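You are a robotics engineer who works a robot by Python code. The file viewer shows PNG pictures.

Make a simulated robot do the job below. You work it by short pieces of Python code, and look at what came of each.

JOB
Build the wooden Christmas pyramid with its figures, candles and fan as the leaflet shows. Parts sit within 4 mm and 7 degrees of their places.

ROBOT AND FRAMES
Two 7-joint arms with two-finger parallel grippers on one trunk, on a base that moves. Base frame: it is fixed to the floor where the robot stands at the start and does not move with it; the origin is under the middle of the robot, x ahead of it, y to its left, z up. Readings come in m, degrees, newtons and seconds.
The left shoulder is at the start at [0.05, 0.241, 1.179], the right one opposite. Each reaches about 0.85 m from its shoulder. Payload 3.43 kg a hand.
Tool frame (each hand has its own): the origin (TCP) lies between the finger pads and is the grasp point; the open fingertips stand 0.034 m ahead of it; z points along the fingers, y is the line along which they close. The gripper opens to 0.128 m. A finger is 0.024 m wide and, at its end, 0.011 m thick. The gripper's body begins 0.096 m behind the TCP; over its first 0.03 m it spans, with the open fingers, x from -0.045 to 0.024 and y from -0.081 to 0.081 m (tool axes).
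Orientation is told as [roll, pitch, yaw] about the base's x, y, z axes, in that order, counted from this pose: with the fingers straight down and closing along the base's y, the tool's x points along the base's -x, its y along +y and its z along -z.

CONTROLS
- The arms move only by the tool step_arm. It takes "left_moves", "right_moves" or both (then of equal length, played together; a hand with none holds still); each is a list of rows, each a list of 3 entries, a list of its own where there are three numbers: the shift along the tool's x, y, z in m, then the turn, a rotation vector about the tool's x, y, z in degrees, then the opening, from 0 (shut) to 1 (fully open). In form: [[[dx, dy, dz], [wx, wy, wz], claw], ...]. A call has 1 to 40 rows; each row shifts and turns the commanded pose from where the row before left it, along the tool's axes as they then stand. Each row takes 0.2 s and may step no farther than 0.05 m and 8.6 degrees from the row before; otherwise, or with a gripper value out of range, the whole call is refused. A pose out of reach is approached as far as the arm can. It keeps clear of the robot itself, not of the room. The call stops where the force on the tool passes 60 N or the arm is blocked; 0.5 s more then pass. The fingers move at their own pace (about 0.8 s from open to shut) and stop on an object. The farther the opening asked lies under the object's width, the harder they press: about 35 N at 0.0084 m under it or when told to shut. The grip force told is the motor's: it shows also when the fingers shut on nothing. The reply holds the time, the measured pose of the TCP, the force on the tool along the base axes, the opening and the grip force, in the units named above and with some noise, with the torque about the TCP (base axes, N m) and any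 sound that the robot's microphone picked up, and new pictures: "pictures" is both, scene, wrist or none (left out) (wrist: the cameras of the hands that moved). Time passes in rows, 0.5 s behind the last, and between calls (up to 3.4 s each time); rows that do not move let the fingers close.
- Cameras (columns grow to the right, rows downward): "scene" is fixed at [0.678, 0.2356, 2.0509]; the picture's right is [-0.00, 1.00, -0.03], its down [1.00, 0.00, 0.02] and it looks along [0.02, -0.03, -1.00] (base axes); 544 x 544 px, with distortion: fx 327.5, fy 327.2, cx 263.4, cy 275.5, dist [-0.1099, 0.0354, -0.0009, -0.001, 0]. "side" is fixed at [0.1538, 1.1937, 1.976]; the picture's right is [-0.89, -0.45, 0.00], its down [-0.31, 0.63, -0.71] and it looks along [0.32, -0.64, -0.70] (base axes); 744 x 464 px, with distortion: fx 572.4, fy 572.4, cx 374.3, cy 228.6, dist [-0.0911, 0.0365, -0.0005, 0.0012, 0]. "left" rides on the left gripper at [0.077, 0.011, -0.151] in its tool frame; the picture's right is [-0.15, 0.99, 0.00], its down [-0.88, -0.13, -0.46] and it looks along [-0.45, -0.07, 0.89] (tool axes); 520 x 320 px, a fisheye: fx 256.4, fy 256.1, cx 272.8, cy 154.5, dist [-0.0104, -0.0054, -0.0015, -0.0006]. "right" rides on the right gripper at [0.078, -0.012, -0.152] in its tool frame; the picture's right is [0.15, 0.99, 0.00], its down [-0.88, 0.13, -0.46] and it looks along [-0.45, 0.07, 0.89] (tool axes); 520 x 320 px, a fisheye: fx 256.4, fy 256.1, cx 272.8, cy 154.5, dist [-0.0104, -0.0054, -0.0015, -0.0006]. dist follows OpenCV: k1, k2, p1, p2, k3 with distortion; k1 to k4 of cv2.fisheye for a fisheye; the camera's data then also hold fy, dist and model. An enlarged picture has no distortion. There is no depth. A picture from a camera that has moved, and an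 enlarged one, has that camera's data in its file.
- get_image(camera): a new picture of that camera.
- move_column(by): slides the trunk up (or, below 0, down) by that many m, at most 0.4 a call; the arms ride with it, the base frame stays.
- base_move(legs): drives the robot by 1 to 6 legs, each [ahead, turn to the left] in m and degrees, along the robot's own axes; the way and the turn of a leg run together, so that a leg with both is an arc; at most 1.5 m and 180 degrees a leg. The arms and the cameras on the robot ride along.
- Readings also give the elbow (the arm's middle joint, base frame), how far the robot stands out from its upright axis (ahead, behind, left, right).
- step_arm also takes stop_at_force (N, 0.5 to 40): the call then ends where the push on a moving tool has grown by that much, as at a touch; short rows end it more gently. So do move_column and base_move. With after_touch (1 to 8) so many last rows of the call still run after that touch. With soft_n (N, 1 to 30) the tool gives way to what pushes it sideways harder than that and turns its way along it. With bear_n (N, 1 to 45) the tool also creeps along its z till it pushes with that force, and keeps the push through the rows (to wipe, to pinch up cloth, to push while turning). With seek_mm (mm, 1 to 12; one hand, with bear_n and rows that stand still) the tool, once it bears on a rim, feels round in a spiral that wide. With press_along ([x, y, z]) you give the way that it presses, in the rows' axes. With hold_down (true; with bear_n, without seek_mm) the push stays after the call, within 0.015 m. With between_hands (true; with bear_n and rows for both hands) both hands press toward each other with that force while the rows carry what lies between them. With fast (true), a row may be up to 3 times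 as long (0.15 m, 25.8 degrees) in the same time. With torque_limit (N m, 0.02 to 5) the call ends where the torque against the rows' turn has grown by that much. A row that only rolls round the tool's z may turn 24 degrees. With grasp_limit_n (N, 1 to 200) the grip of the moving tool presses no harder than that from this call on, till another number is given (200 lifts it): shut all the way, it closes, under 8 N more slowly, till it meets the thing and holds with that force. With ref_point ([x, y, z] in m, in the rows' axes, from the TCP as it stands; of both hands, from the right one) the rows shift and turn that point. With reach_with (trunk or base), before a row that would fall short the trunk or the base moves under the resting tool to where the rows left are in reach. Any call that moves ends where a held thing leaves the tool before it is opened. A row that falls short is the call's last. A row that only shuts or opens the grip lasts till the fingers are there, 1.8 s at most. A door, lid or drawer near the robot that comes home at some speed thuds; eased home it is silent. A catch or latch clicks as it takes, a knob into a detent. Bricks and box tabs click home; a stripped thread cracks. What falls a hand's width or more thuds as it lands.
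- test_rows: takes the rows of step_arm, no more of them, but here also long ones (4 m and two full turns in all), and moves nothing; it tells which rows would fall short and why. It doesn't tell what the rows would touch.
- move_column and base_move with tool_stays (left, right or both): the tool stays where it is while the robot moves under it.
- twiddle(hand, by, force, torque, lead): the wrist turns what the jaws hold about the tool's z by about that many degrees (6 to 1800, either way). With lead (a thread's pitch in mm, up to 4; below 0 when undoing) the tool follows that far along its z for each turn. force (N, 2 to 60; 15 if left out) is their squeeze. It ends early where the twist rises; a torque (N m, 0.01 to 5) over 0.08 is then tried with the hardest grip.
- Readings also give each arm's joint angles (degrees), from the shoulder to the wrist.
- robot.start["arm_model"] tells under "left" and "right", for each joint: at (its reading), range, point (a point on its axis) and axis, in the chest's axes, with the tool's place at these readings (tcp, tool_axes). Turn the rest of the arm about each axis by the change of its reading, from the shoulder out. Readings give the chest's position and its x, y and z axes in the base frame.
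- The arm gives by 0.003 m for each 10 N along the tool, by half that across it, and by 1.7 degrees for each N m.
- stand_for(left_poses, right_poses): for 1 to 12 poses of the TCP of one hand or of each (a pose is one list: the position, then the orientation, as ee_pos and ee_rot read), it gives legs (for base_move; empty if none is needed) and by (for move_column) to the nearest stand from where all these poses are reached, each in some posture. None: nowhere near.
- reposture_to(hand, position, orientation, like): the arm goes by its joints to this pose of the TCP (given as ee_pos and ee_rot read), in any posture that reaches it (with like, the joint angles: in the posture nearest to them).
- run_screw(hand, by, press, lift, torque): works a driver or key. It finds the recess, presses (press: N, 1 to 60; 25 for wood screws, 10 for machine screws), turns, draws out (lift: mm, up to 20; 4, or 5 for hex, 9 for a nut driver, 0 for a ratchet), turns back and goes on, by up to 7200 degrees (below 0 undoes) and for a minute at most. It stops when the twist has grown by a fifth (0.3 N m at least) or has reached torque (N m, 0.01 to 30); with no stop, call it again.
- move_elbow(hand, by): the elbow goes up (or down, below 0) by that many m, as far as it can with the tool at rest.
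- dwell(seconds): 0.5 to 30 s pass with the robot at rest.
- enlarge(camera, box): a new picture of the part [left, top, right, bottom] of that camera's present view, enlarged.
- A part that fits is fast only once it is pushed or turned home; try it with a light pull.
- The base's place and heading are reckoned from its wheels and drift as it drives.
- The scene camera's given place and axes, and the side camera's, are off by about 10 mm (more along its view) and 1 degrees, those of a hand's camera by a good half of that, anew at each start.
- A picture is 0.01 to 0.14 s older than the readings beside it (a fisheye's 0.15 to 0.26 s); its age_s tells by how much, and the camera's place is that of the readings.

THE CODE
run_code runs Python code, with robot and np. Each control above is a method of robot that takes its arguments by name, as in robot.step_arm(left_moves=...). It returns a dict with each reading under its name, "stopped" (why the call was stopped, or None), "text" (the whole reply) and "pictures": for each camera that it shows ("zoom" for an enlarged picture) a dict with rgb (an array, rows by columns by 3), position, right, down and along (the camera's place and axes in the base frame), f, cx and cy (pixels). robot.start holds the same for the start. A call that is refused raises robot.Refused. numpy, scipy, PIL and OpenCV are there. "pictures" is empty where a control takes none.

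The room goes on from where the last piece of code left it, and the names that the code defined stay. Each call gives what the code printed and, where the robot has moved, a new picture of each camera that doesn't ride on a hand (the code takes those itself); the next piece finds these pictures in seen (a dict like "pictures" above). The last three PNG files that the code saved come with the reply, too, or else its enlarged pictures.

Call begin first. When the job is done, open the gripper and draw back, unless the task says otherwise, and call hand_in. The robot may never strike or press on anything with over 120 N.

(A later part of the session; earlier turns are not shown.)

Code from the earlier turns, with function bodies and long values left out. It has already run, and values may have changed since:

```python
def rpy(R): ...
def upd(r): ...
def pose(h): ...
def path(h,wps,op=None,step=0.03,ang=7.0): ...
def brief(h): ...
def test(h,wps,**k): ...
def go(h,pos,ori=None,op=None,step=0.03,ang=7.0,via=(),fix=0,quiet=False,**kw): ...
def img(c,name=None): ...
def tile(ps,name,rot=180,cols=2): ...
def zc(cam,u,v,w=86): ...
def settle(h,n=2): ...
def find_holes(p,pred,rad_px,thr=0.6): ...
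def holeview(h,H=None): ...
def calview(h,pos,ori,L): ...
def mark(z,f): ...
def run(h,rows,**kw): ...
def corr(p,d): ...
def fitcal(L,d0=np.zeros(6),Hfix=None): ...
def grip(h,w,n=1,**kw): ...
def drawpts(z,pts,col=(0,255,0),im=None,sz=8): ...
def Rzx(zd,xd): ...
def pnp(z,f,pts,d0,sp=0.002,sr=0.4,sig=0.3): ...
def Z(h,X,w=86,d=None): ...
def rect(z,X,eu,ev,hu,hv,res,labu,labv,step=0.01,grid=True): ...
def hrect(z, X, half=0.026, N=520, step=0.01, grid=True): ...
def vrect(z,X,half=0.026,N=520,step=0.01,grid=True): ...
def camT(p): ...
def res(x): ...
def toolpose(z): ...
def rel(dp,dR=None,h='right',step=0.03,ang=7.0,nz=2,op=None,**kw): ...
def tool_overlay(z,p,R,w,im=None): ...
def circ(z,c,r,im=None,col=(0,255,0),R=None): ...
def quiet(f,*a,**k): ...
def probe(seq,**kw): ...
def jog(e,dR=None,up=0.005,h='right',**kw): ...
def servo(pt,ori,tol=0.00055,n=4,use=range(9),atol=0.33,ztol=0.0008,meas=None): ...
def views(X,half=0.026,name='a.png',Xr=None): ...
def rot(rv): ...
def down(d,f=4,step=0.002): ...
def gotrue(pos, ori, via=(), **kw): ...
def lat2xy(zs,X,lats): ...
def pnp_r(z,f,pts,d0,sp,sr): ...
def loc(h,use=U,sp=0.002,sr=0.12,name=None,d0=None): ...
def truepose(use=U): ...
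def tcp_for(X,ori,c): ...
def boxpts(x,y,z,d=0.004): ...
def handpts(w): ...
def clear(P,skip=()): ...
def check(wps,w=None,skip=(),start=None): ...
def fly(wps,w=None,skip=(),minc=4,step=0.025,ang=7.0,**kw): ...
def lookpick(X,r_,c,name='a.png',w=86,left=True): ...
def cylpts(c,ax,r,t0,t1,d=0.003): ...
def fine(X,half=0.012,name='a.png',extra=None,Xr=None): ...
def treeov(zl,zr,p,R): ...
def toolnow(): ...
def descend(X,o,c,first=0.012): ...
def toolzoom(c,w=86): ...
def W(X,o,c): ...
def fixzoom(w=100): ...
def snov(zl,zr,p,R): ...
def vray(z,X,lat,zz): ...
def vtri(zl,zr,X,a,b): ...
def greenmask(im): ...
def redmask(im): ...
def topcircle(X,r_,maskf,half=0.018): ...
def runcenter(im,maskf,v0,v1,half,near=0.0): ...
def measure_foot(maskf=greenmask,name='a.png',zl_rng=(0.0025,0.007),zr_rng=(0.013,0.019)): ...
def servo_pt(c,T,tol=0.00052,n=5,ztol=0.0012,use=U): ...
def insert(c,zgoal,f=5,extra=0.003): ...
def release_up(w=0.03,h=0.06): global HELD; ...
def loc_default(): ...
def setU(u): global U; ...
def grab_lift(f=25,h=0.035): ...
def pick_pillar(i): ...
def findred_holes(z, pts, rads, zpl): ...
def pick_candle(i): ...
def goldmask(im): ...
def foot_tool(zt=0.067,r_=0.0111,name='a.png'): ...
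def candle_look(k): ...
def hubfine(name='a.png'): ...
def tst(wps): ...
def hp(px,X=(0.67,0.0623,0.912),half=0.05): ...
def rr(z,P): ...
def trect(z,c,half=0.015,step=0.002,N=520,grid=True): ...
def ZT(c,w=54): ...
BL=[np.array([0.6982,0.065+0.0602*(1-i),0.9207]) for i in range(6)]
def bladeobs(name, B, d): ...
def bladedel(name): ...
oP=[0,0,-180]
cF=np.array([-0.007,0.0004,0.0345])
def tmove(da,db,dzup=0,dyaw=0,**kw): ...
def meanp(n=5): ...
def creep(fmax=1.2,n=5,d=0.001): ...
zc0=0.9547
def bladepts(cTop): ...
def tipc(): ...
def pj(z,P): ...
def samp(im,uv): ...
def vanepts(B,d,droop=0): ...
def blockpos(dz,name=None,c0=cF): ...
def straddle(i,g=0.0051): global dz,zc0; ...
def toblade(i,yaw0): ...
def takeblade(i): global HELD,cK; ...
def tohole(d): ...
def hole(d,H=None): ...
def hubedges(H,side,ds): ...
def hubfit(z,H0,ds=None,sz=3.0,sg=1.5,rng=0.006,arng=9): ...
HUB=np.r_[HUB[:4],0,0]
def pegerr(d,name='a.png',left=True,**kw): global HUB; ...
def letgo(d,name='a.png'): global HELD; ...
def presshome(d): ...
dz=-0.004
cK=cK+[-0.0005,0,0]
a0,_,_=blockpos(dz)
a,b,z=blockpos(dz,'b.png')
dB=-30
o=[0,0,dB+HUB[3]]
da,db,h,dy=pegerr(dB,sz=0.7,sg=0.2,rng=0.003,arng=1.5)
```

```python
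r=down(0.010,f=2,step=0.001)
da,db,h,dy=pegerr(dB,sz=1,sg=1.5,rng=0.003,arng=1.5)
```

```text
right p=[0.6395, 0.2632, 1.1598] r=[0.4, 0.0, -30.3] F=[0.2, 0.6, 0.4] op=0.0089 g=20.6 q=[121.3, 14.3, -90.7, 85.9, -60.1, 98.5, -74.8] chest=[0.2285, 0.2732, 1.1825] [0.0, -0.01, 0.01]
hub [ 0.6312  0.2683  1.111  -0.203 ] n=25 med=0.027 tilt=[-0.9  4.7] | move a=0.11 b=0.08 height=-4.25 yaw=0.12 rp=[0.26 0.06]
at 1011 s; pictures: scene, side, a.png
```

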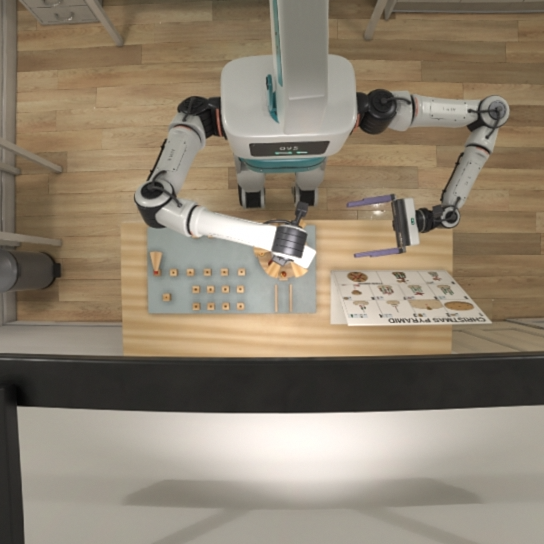

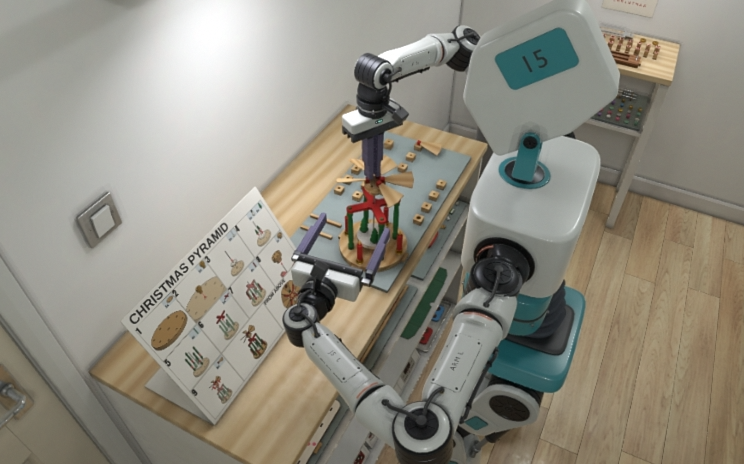

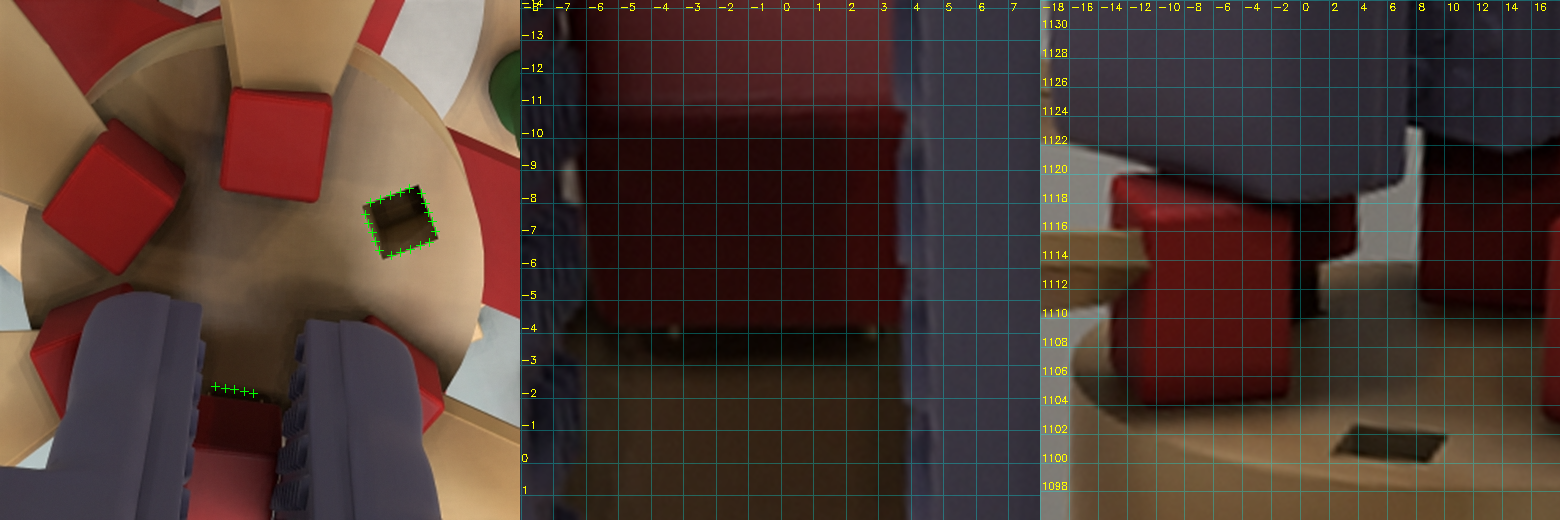

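```python
HUB[4:]=[0.02,0.02]
r=down(0.001,f=1.5,step=0.001)
i1=letgo(dB);tile(i1,'a.png')
```

```text
>> stopped in row 1 (right hand): the force on the tool changed by as much as was asked; the commanded pose now lies on the row's line, as far along as the tool got
STOPPED stopped in row 1 (right hand): the force on the tool changed by as much as was asked; the commanded pose now lies on the row's line, as far along as the tool got
right p=[0.6394, 0.2634, 1.1598] r=[0.4, 0.0, -30.3] F=[-0.2, 0.2, 0.7] op=0.0089 g=20.0 q=[121.3, 14.3, -90.7, 85.9, -60.1, 98.5, -74.8] chest=[0.2285, 0.2732, 1.1825] [-0.01, 0.02, -0.03]
right p=[0.6396, 0.2643, 1.1732] r=[0.4, 0.0, -30.3] F=[0.4, 0.7, 0.0] op=0.0133 g=0.1 q=[122.1, 13.8, -90.0, 84.2, -59.4, 99.9, -75.3] chest=[0.2285, 0.2732, 1.1825]
at 1016 s; pictures: scene, side, a.png
```

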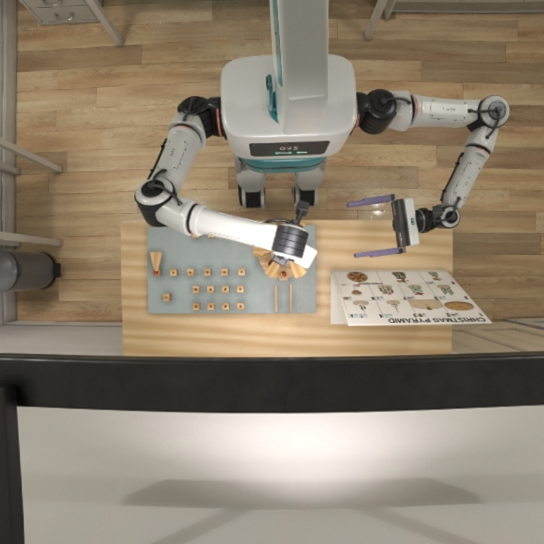

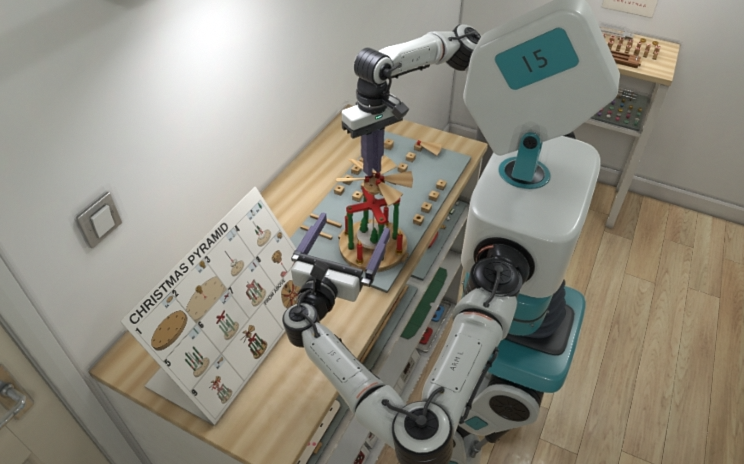

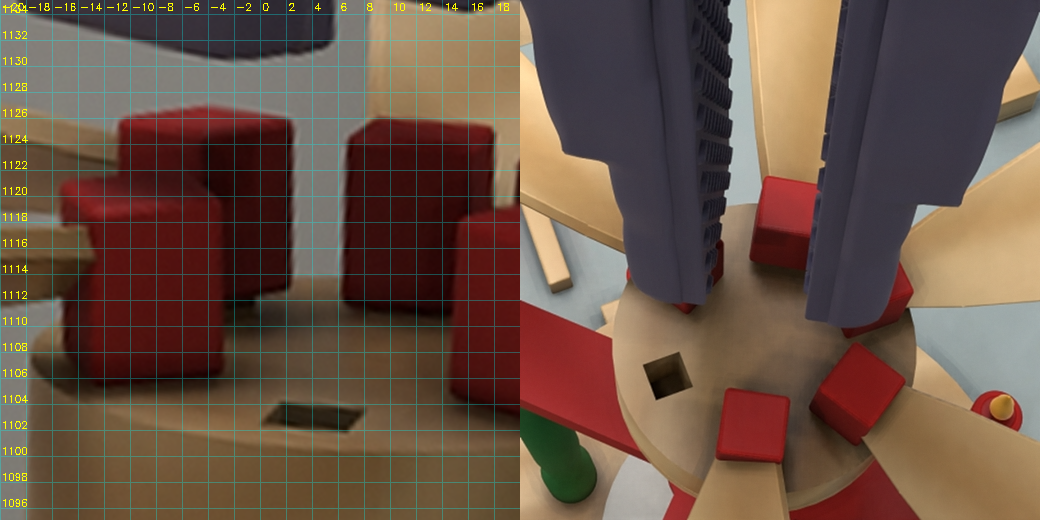

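```python
tmove(-1,3)
i2=presshome(dB);tile(i2,'b.png')
p,_=pose('right')
fly([([p[0],p[1],1.2],[0,0,-30.3]),([0.68,0.10,1.2],[0,0,-100]),([0.705,-0.10,1.10],oP),W(BL[5]+[0,0,0.03],oP,cF),W(BL[5]+[0,0,0.009],oP,cF)],w=0.018)
straddle(5,g=0.0043)
```

```text
>> stopped in row 15 (right hand): the force on the tool changed by as much as was asked; the commanded pose now lies on the row's line, as far along as the tool got
STOPPED stopped in row 15 (right hand): the force on the tool changed by as much as was asked; the commanded pose now lies on the row's line, as far along as the tool got
right p=[0.6415, 0.2586, 1.1596] r=[0.4, 0.1, -30.3] F=[-0.2, -0.4, 0.8] op=0.0001 g=20.2 q=[120.9, 14.8, -90.5, 86.0, -60.5, 98.8, -75.1] chest=[0.2285, 0.2732, 1.1825] [0.0, 0.01, 0.04]
clear [(np.float64(17.6), 'F-90v2'), (np.float64(34.7), 'F-90v3'), (np.float64(72.5), 'F-90v3'), (np.float64(30.1), 'B5'), (np.float64(9.4), 'B5')]
right p=[0.7067, -0.1751, 0.9675] r=[0.0, -0.2, -180.0] F=[-0.1, -0.4, 0.1] op=0.0179 g=0.0 q=[118.6, 66.8, -124.5, 86.4, -78.5, 83.0, 16.7] chest=[0.2282, 0.2733, 1.1812]
block a=-7.13 b=-0.98 width=9.81 len=14.71 yaw=[-0.1 -0.4  0.9]
   >> stopped in row 17 (right hand): the force on the tool changed by as much as was asked; the commanded pose now lies on the row's line, as far along as the tool got
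STOPPED stopped in row 17 (right hand): the force on the tool changed by as much as was asked; the commanded pose now lies on the row's line, as far along as the tool got
right p=[0.7057, -0.1758, 0.9549] r=[0.0, -0.2, -180.0] F=[-0.6, -0.7, -0.8] op=0.0 g=0.0 q=[117.0, 66.8, -124.7, 86.6, -79.0, 81.3, 16.8] chest=[0.2282, 0.2733, 1.1812] [0.01, 0.02, 0.0]
dz 0.0018000000000000238
block a=-8.29 b=-1.06 width=9.98 len=15.23 yaw=[ 0.1  0.  -0.2]
block a=-7.71 b=-0.14 width=9.98 len=15.23 yaw=[ 0.6 -0.7 -0.4]
dz -0.0034999999999999476 right p=[0.7049, -0.1765, 0.9514] r=[0.0, -0.2, -180.0] F=[0.0, 0.3, -0.7] op=0.018 g=0.0 q=[116.5, 67.2, -124.6, 86.9, -79.4, 80.8, 16.9] chest=[0.2282, 0.2733, 1.1812]
block a=-8.35 b=-0.20 width=9.98 len=15.58 yaw=[ 0.4 -0.7 -0.2]
at 1045 s; pictures: scene, side, b.png, a.png
```

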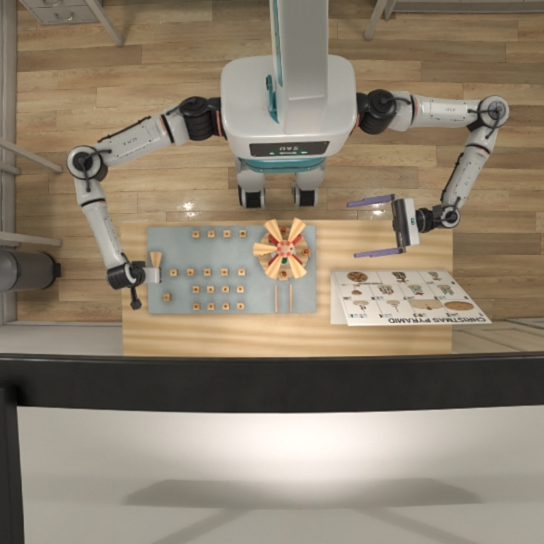

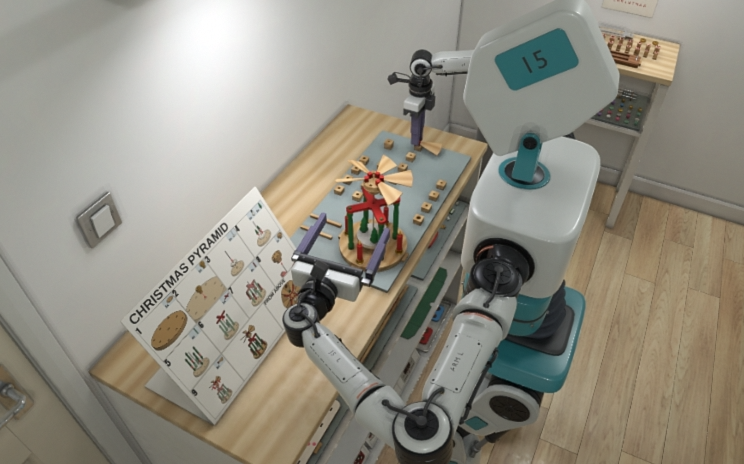

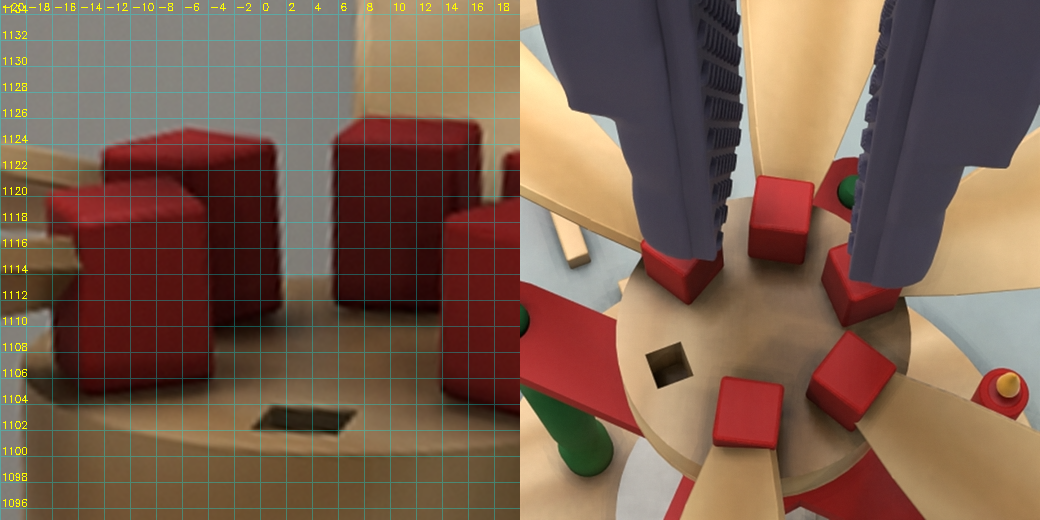

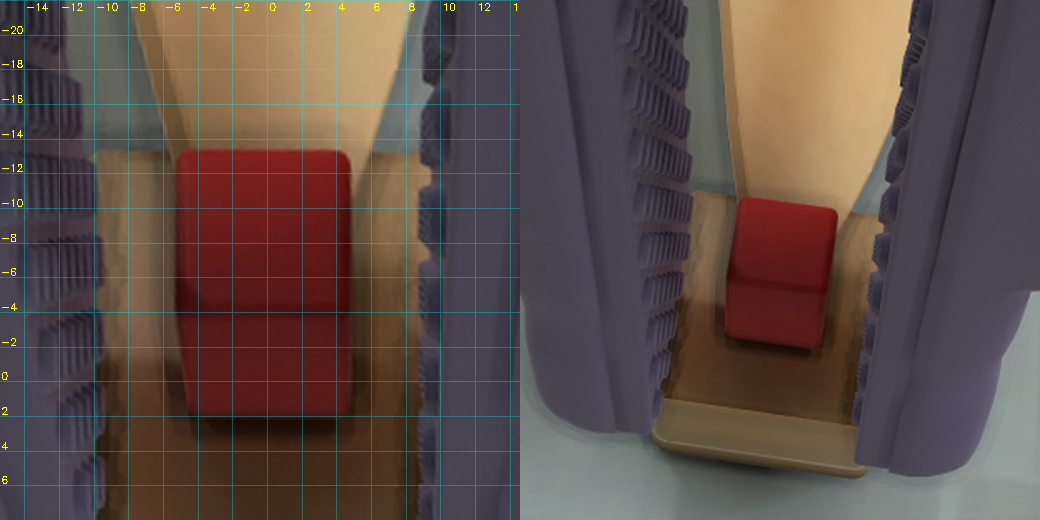

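```python
dz=-0.0042
tmove(-1.0,0)
print(pose('right')[0][2]-zc0);a,b,z=blockpos(dz);assert -8<a<-6
z=takeblade(5)
cK=cK+[-0.0005,0,0]
a0,_,_=blockpos(dz);robot.dwell(seconds=3);a,b,z=blockpos(dz,'b.png');assert abs(a-a0)<0.2
dB=-270
HUB[:]=[0.6345,0.2665,1.1115,-0.3,0.0,0.055]
o=[0,0,dB+HUB[3]]
fly([([0.715,-0.10,1.06],oP),([0.715,0.03,1.21],oP),([0.68,0.17,1.21],[0,0,-225]),W(hole(dB)+[0,0,0.045],o,tipc()),W(hole(dB)+[0,0,0.020],o,tipc())],step=0.015,ang=5)
da,db,h,dy=pegerr(dB,sg=0.3,sz=0.7,arng=1.5)
```

```text
-0.005499999999999949
block a=-7.48 b=-0.28 width=10.04 len=15.58 yaw=[-0.1 -0.1 -0.3]
right p=[0.7036, -0.1755, 0.9494] r=[0.0, -0.2, -180.0] F=[0.3, 0.2, -0.5] op=0.009 g=19.8 q=[116.5, 67.4, -124.7, 87.2, -79.5, 80.8, 17.0] chest=[0.2282, 0.2733, 1.1812]
block a=-7.48 b=-0.72 width=8.83 len=15.63 yaw=[-2.1 -0.8 -0.3]
block a=-7.48 b=-0.65 width=8.62 len=15.40 yaw=[ 2.6 -0.8 -1.2]
block a=-7.42 b=-0.63 width=8.65 len=15.35 yaw=[ 2.8 -0.9 -1. ]
block a=-7.42 b=-0.63 width=8.65 len=15.35 yaw=[ 2.6 -0.9 -1.1]
clear [(np.float64(46.0), 'mat'), (np.float64(115.2), 'mat'), (np.float64(32.1), 'F-90v3'), (np.float64(27.5), 'F-90v3'), (np.float64(8.8), 'F30')]
right p=[0.6345, 0.2797, 1.1842] r=[-0.1, 0.1, 89.7] F=[0.8, -0.6, 0.2] op=0.009 g=19.7 q=[143.2, 5.9, -116.8, 80.6, -35.1, 86.4, 150.9] chest=[0.2282, 0.2733, 1.181]
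hub [ 0.6336  0.2662  1.1113 -0.2424] n=20 med=0.023 tilt=[0.  3.1] | move a=2.34 b=-1.39 height=19.30 yaw=0.09 rp=[-0.15  0.11]
at 1067 s; pictures: scene, side, b.png, a.png
```

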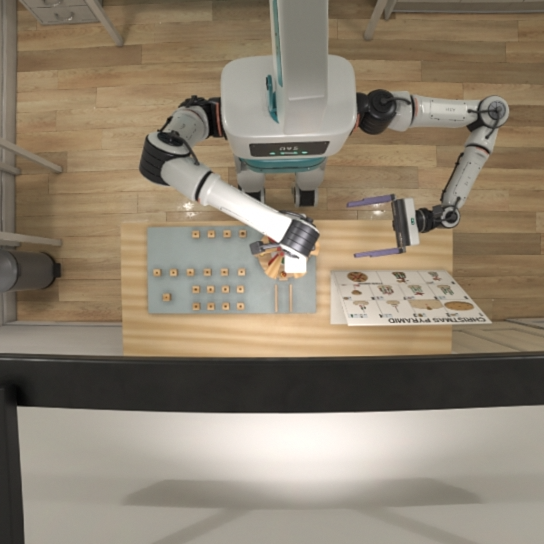

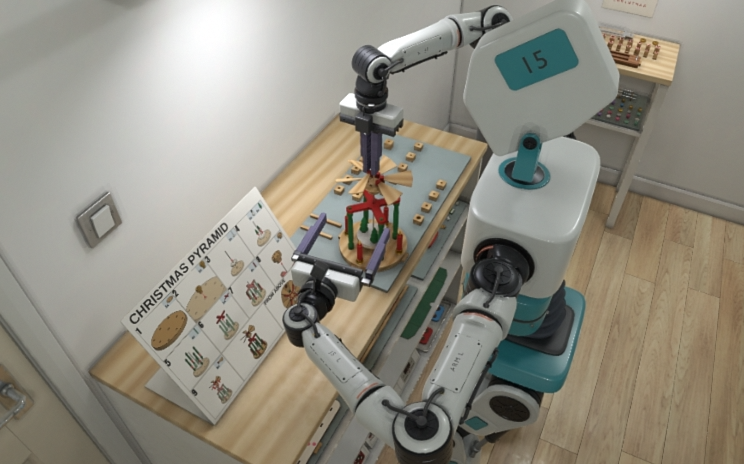

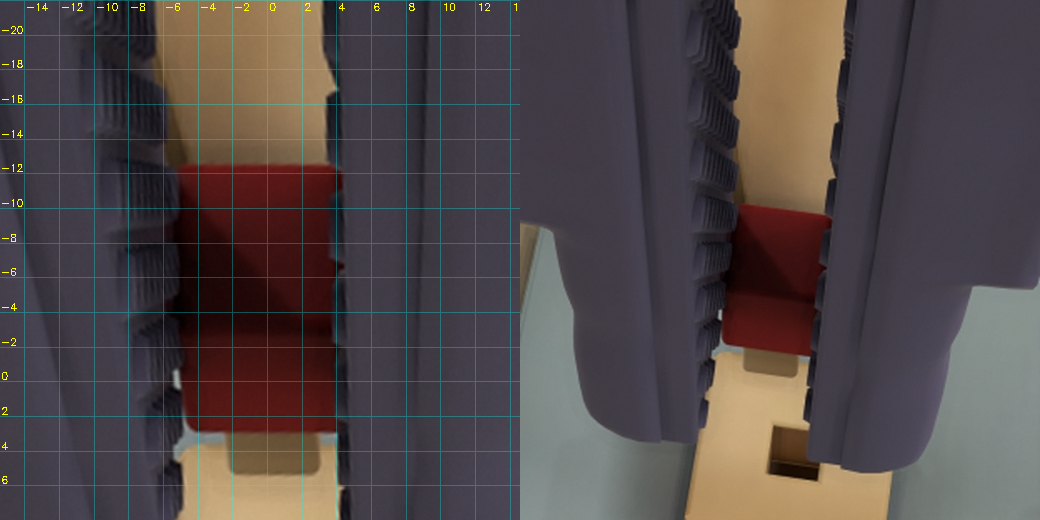

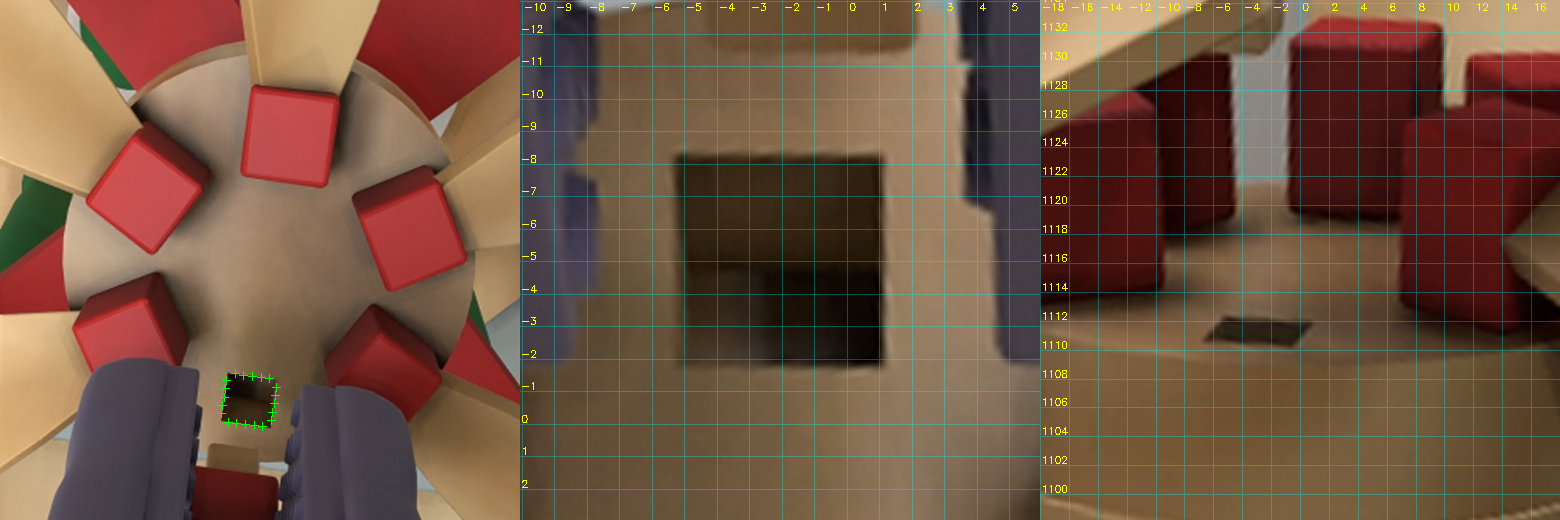

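```python
cK=cK+[0.0004,0,-0.001];cK[1]=0.0003
XL=hole(dB)+[0,0,0.012]
def lview(): return vrect(Z('left',XL,54),XL,0.025,step=0.002,N=700)
da,db,h,dy=pegerr(dB,None,sg=0.3,sz=0.7,arng=0)
l0=lview()
tmove(da,db,13-h)
da,db,h,dy=pegerr(dB,None,sg=0.2,sz=0.5,rng=0.003,arng=0)
l1=lview()
tmove(da if abs(da)>0.4 else 0,db if abs(db)>0.4 else 0,3.0-h,stop_at_force=3)
l2=lview()
tile([l0,l1,l2],'b.png',cols=3)
da,db,h,dy=pegerr(dB,sz=0.5,sg=0.2,rng=0.002,arng=0)
```

```text
hub [ 0.6335  0.2662  1.1111 -0.3381] n=20 med=0.025 tilt=[-0.   3.1] | move a=1.90 b=-1.78 height=20.43 yaw=-0.01 rp=[-0.15  0.11]
hub [0.6343 0.2675 1.1111 0.5421] n=9 med=0.016 tilt=[-0.   3.1] | move a=-0.21 b=0.42 height=13.55 yaw=0.89 rp=[-0.19  0.1 ]
hub [0.6375 0.2668 1.1111 9.5595] n=8 med=0.055 tilt=[-0.   3.1] | move a=0.47 b=0.12 height=3.01 yaw=9.90 rp=[-0.09  0.07]
at 1069 s; pictures: scene, side, a.png
```

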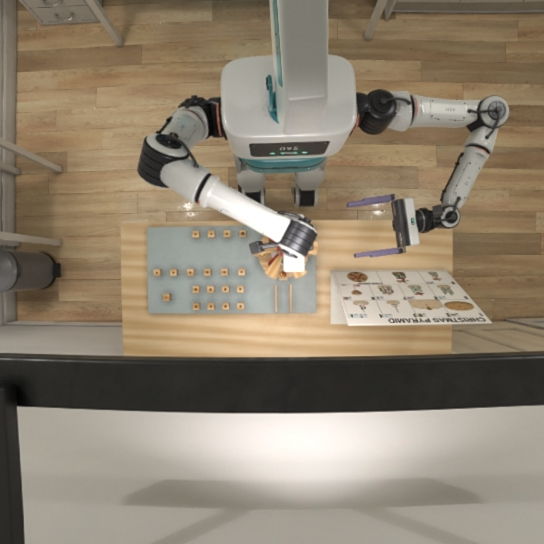

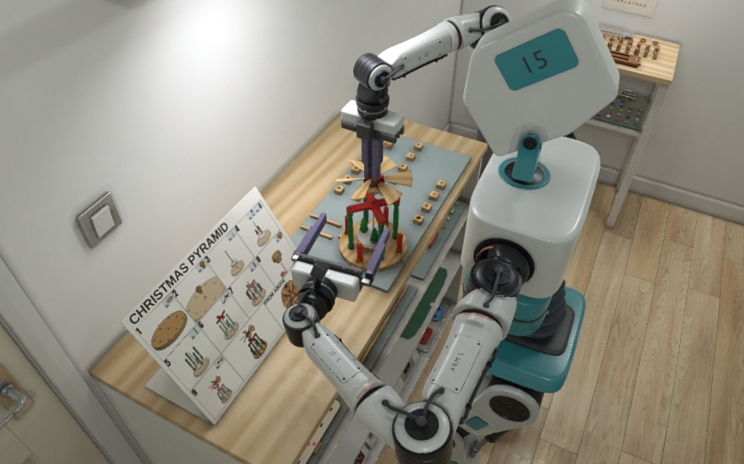

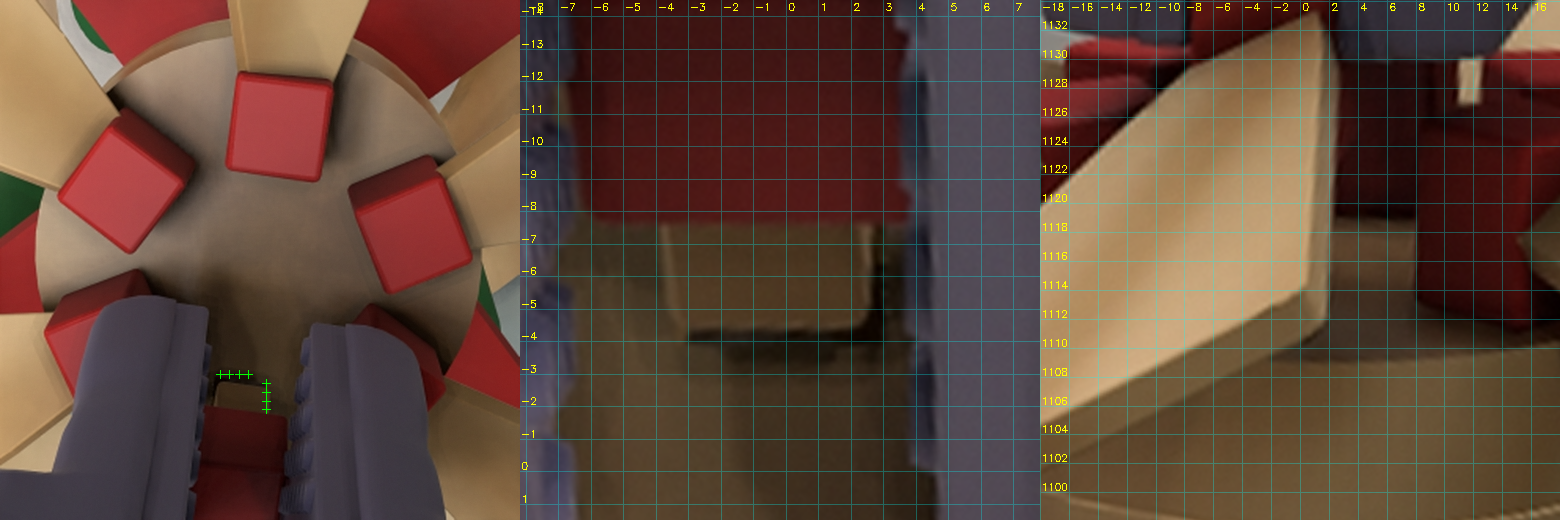

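```python
HUB[:]=[0.6343,0.2672,1.1111,-0.3,0.0,0.055]
def direct(h=3):
    c=tipc()+[0,0,h/1000];z=ZT(c);im=trect(z,c,0.008,grid=False).astype(float)
    g=np.clip((im/np.percentile(im[260:420,100:400],98))**0.8*230,0,255).astype(np.uint8)
    z2=dict(z);z2['rgb']=np.clip((z['rgb']/np.percentile(im[260:420,100:400],98))**0.8*230,0,255).astype(np.uint8)
    return trect(z2,c,0.008,step=0.001,N=700)
tile([l0,l1,l2,direct()],'c.png',cols=2)
```

```text
at 1069 s; pictures: c.png
```

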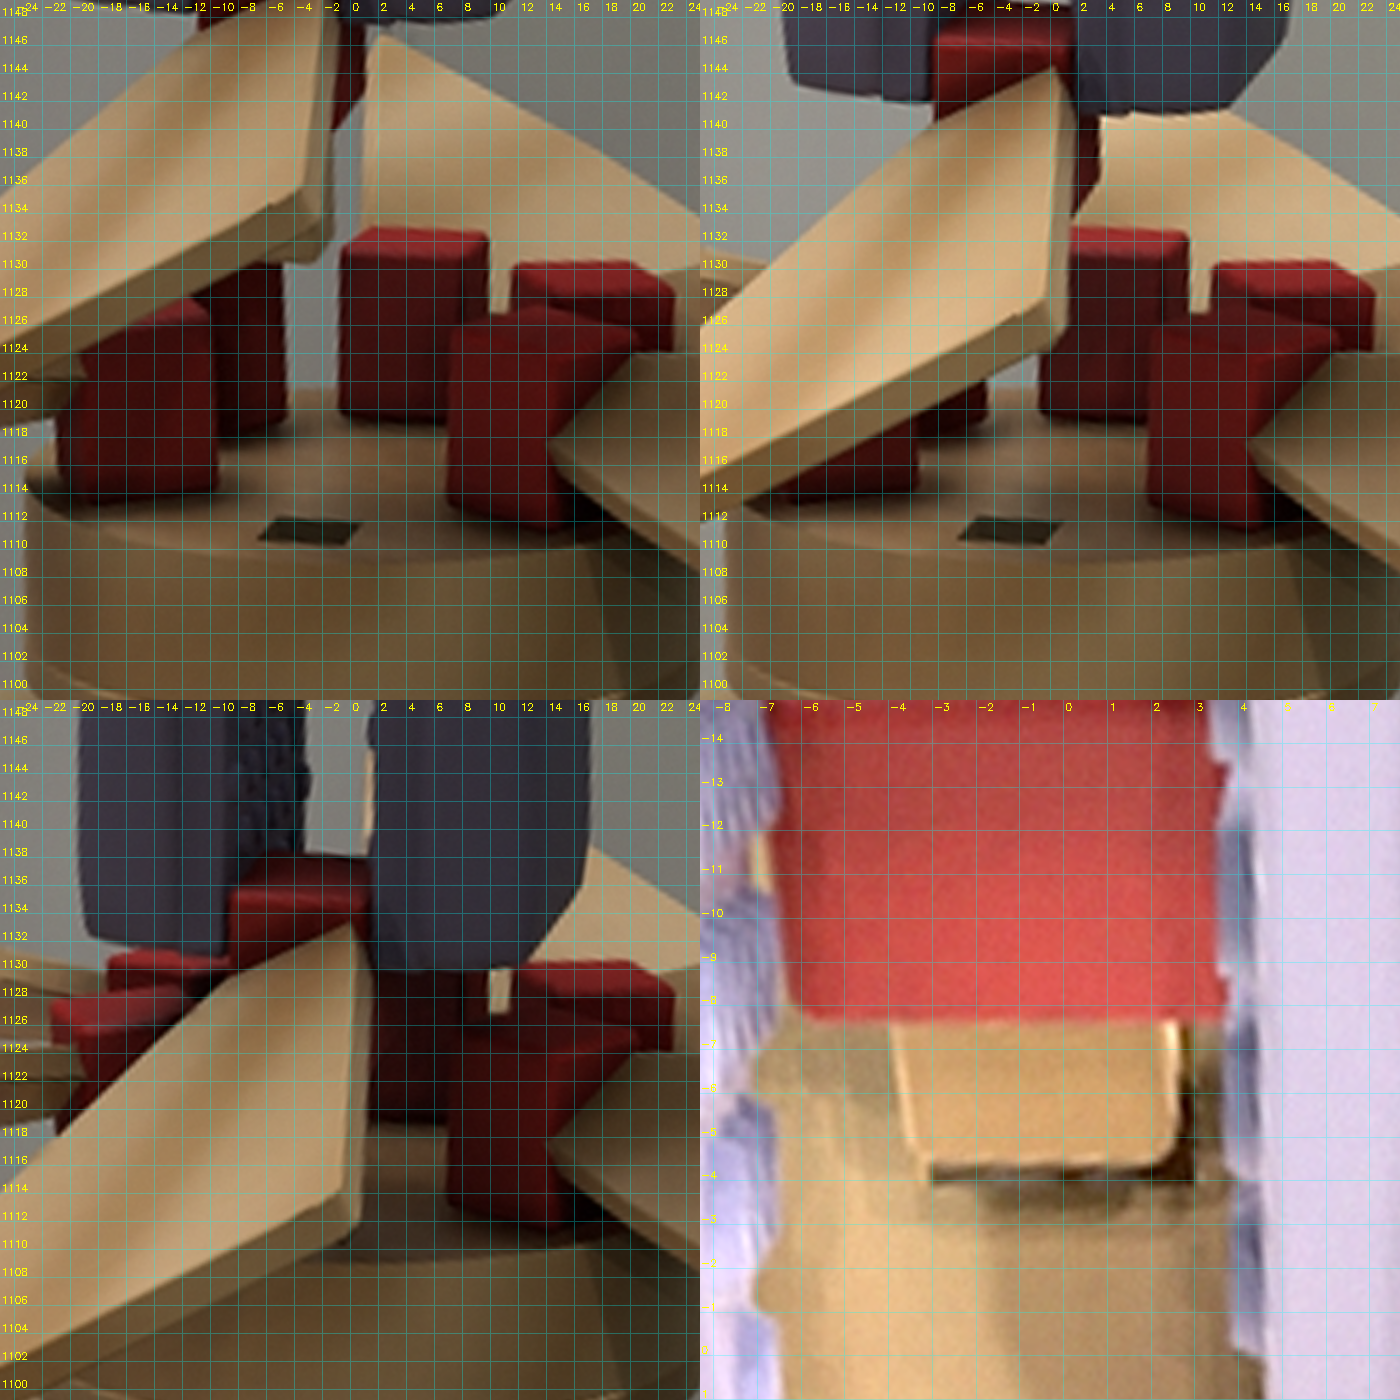

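```python
tmove(-0.75,0.15)
tile([lview(),direct()],'c.png',cols=2)
```

```text
at 1070 s; pictures: scene, side, c.png
```

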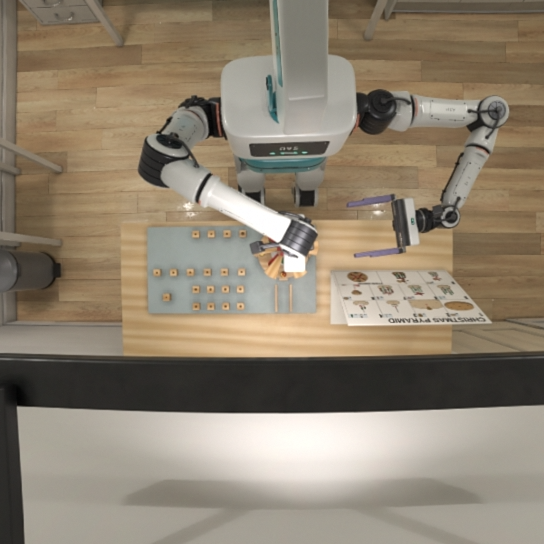

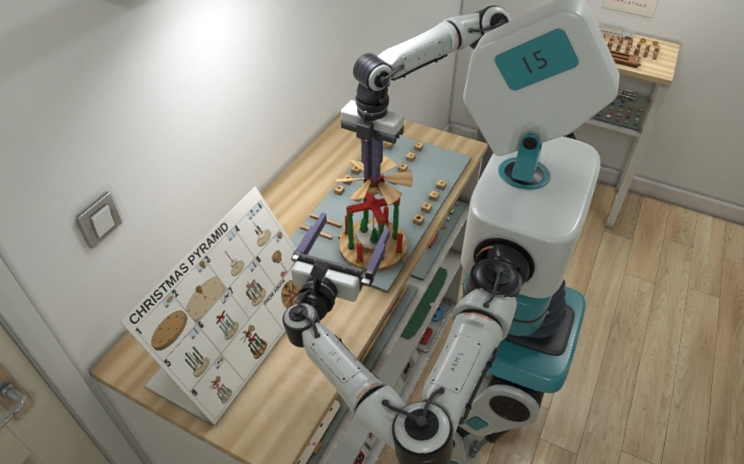

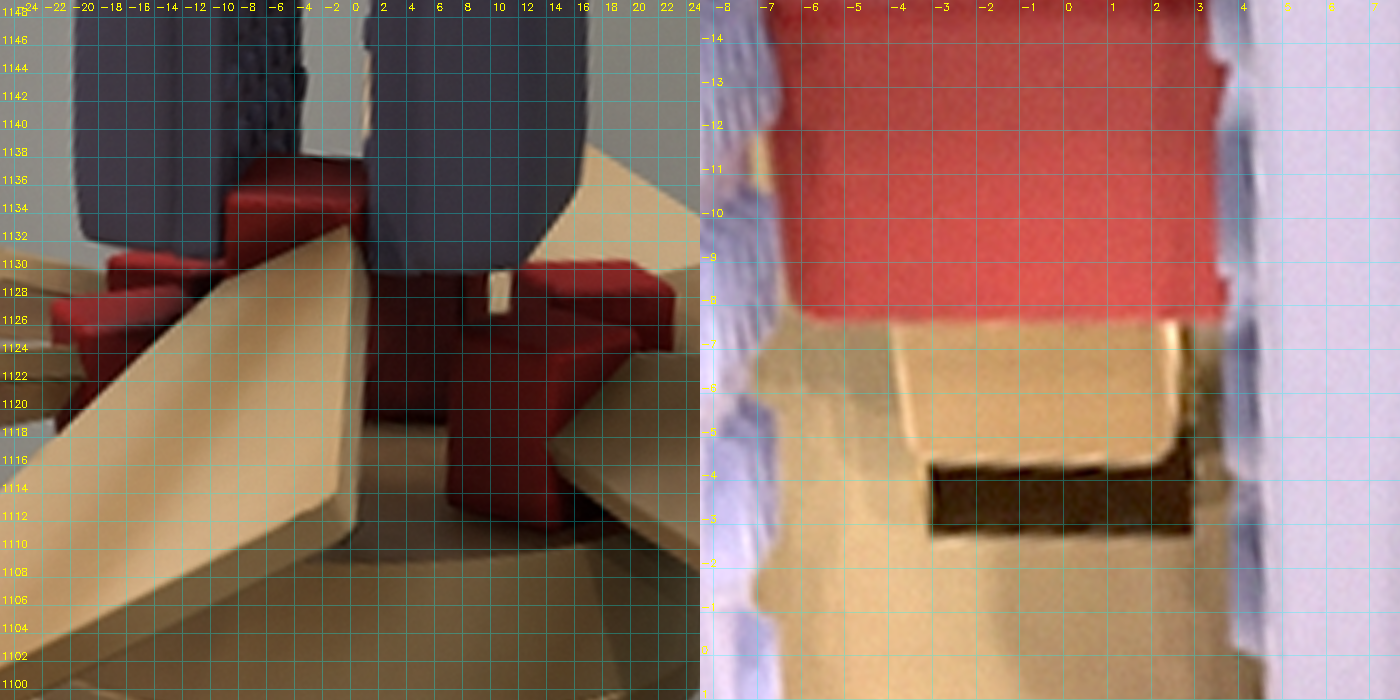

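```python
r=down(0.0095,f=2,step=0.001)
zr=Z('right',HUB[:3],70)
tile([lview(),direct(-5),zr],'c.png',cols=3)
```

```text
>> stopped in row 10 (right hand): the force on the tool changed by as much as was asked; the commanded pose now lies on the row's line, as far along as the tool got
STOPPED stopped in row 10 (right hand): the force on the tool changed by as much as was asked; the commanded pose now lies on the row's line, as far along as the tool got
right p=[0.6337, 0.2771, 1.1601] r=[-0.1, 0.1, 89.7] F=[0.2, -0.3, 0.6] op=0.009 g=20.1 q=[142.1, 6.6, -117.8, 84.6, -36.4, 82.5, 152.2] chest=[0.2282, 0.2733, 1.181] [0.01, 0.03, 0.02]
at 1073 s; pictures: scene, side
```

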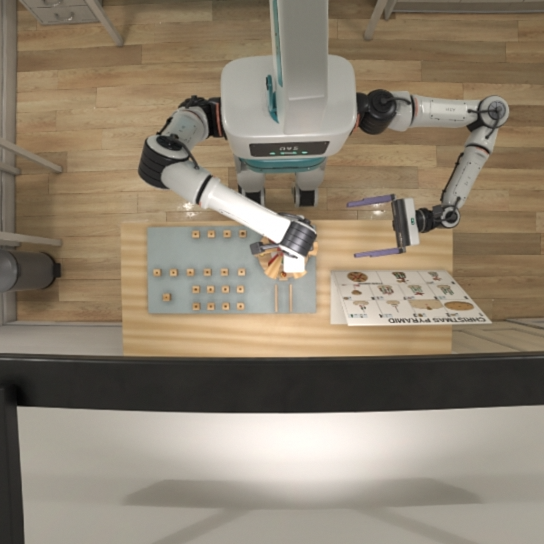

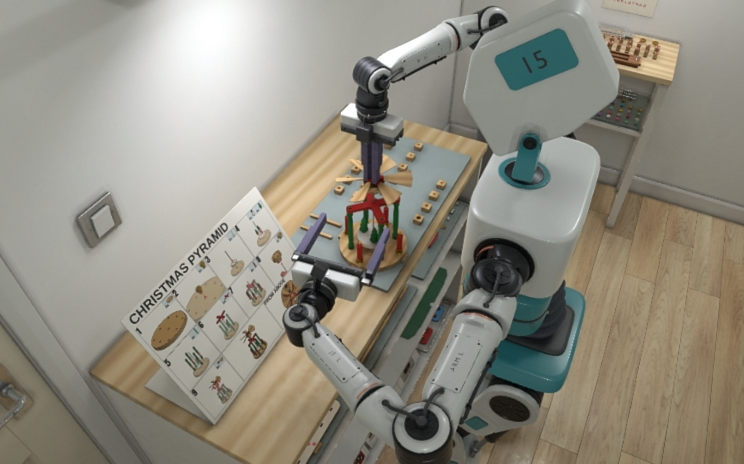

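```python
zr=Z('right',HUB[:3],70)
tile([lview(),direct(-5),zr],'last1.png',cols=3)
```

```text
at 1073 s; pictures: none, as the robot has not moved
```

```python
tile([lview(),direct(-5),zr],'last2.png',cols=2)
```

```text
at 1073 s; pictures: last2.png
```

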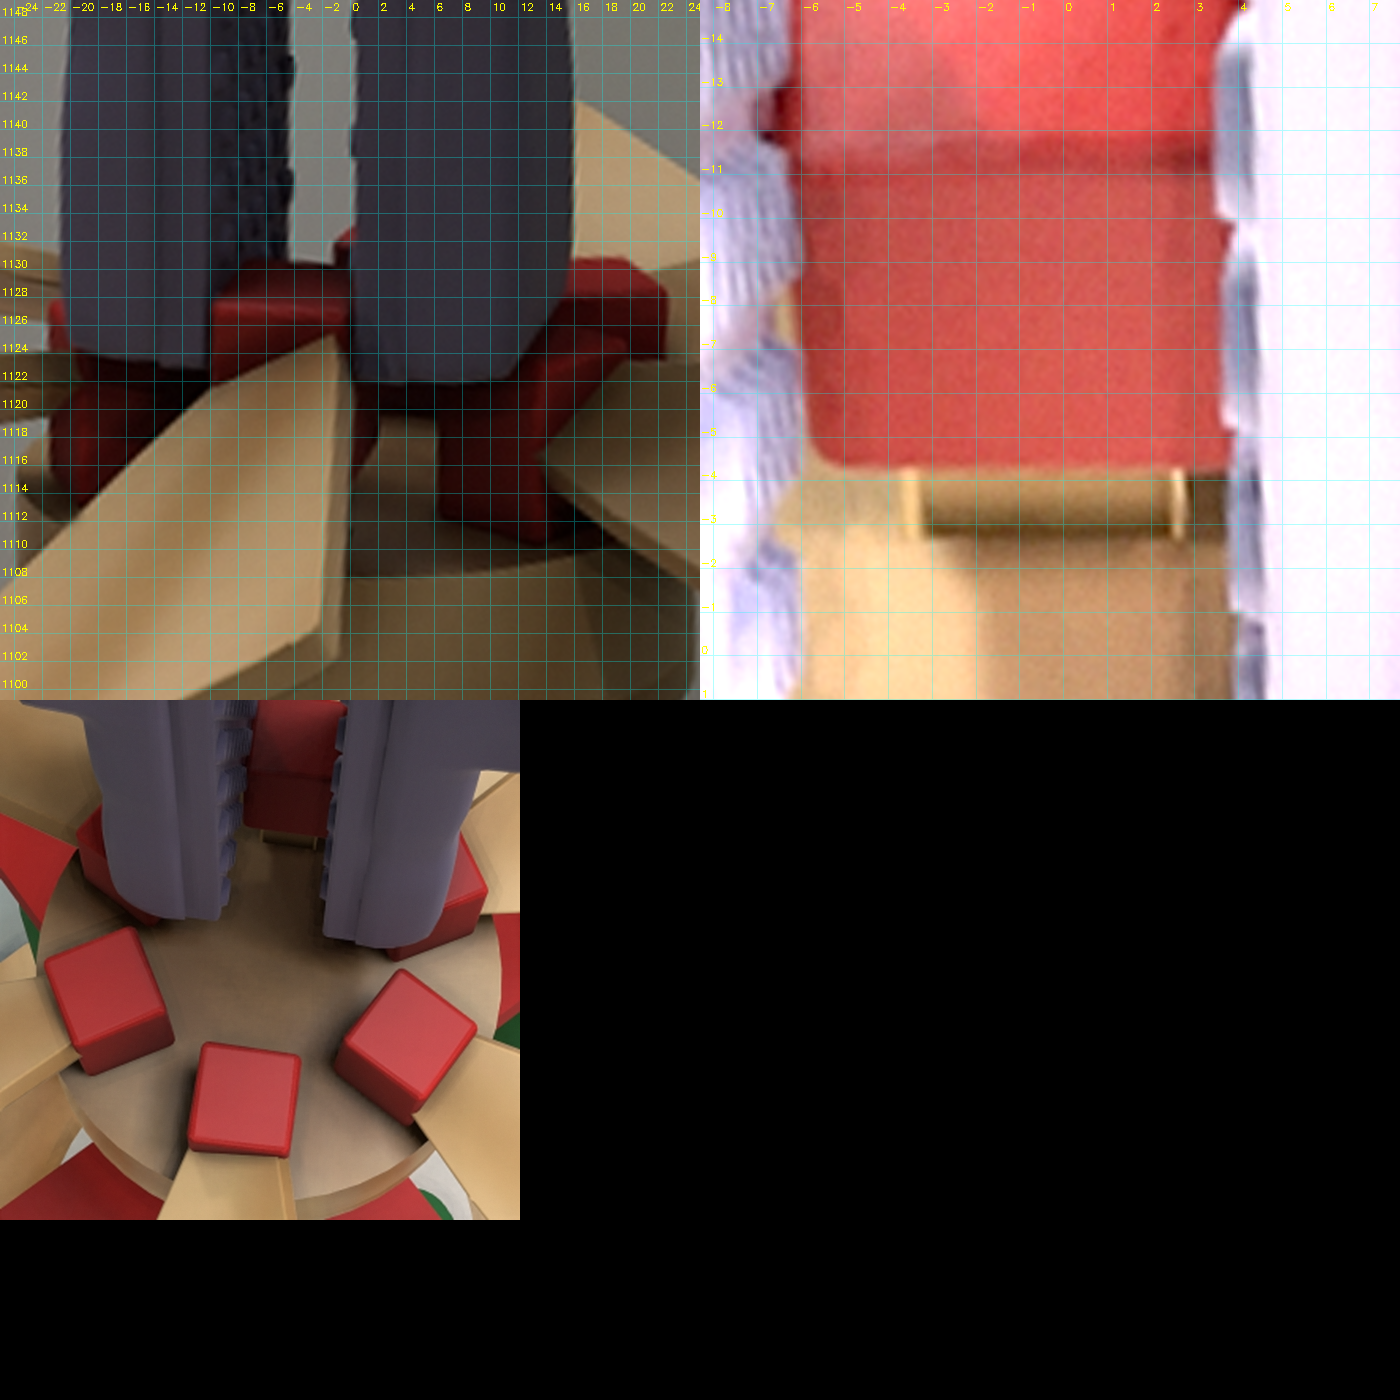

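```python
i1=letgo(dB);tile(i1,'a.png')
```

```text
right p=[0.6347, 0.2777, 1.1715] r=[-0.2, 0.1, 89.7] F=[0.3, -0.9, -0.7] op=0.0129 g=0.1 q=[142.6, 6.3, -117.2, 82.8, -35.8, 84.3, 151.7] chest=[0.2282, 0.2733, 1.181]
at 1077 s; pictures: scene, side, a.png
```

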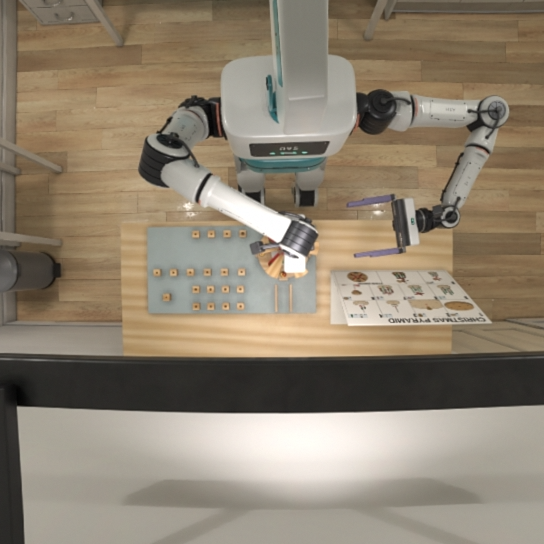

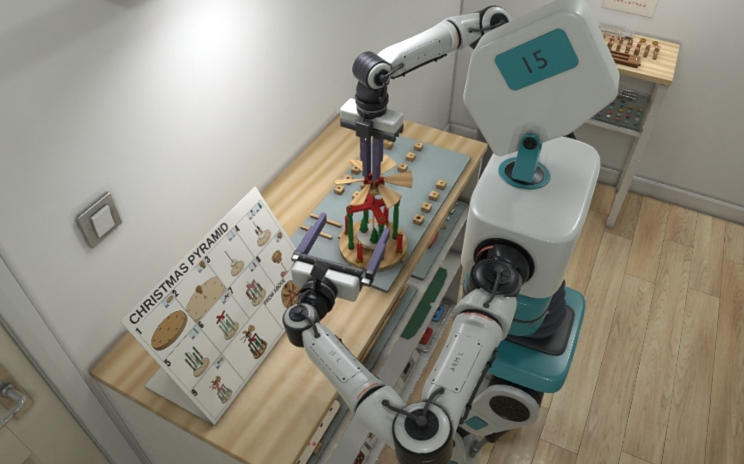

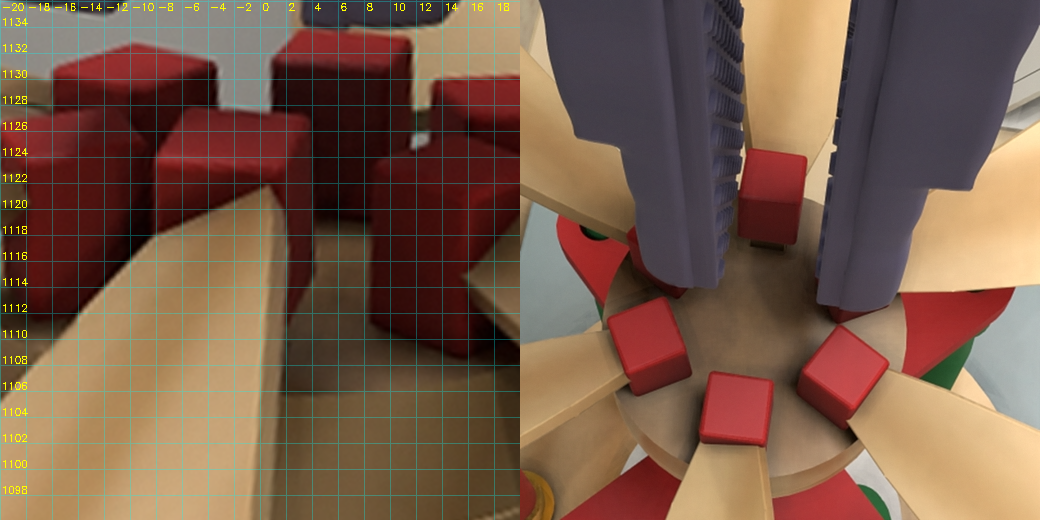

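```python
tmove(-2,-1.5)
i2=presshome(dB);tile(i2,'a.png')
```

```text
>> stopped in row 16 (right hand): the force on the tool changed by as much as was asked; the commanded pose now lies on the row's line, as far along as the tool got
STOPPED stopped in row 16 (right hand): the force on the tool changed by as much as was asked; the commanded pose now lies on the row's line, as far along as the tool got
right p=[0.633, 0.2824, 1.159] r=[-0.2, 0.1, 89.7] F=[0.8, 0.4, 0.1] op=0.0004 g=0.0 q=[142.0, 5.9, -117.4, 84.3, -36.3, 82.4, 152.7] chest=[0.2281, 0.2733, 1.181] [-0.01, -0.02, -0.01]
at 1087 s; pictures: scene, side, a.png
```

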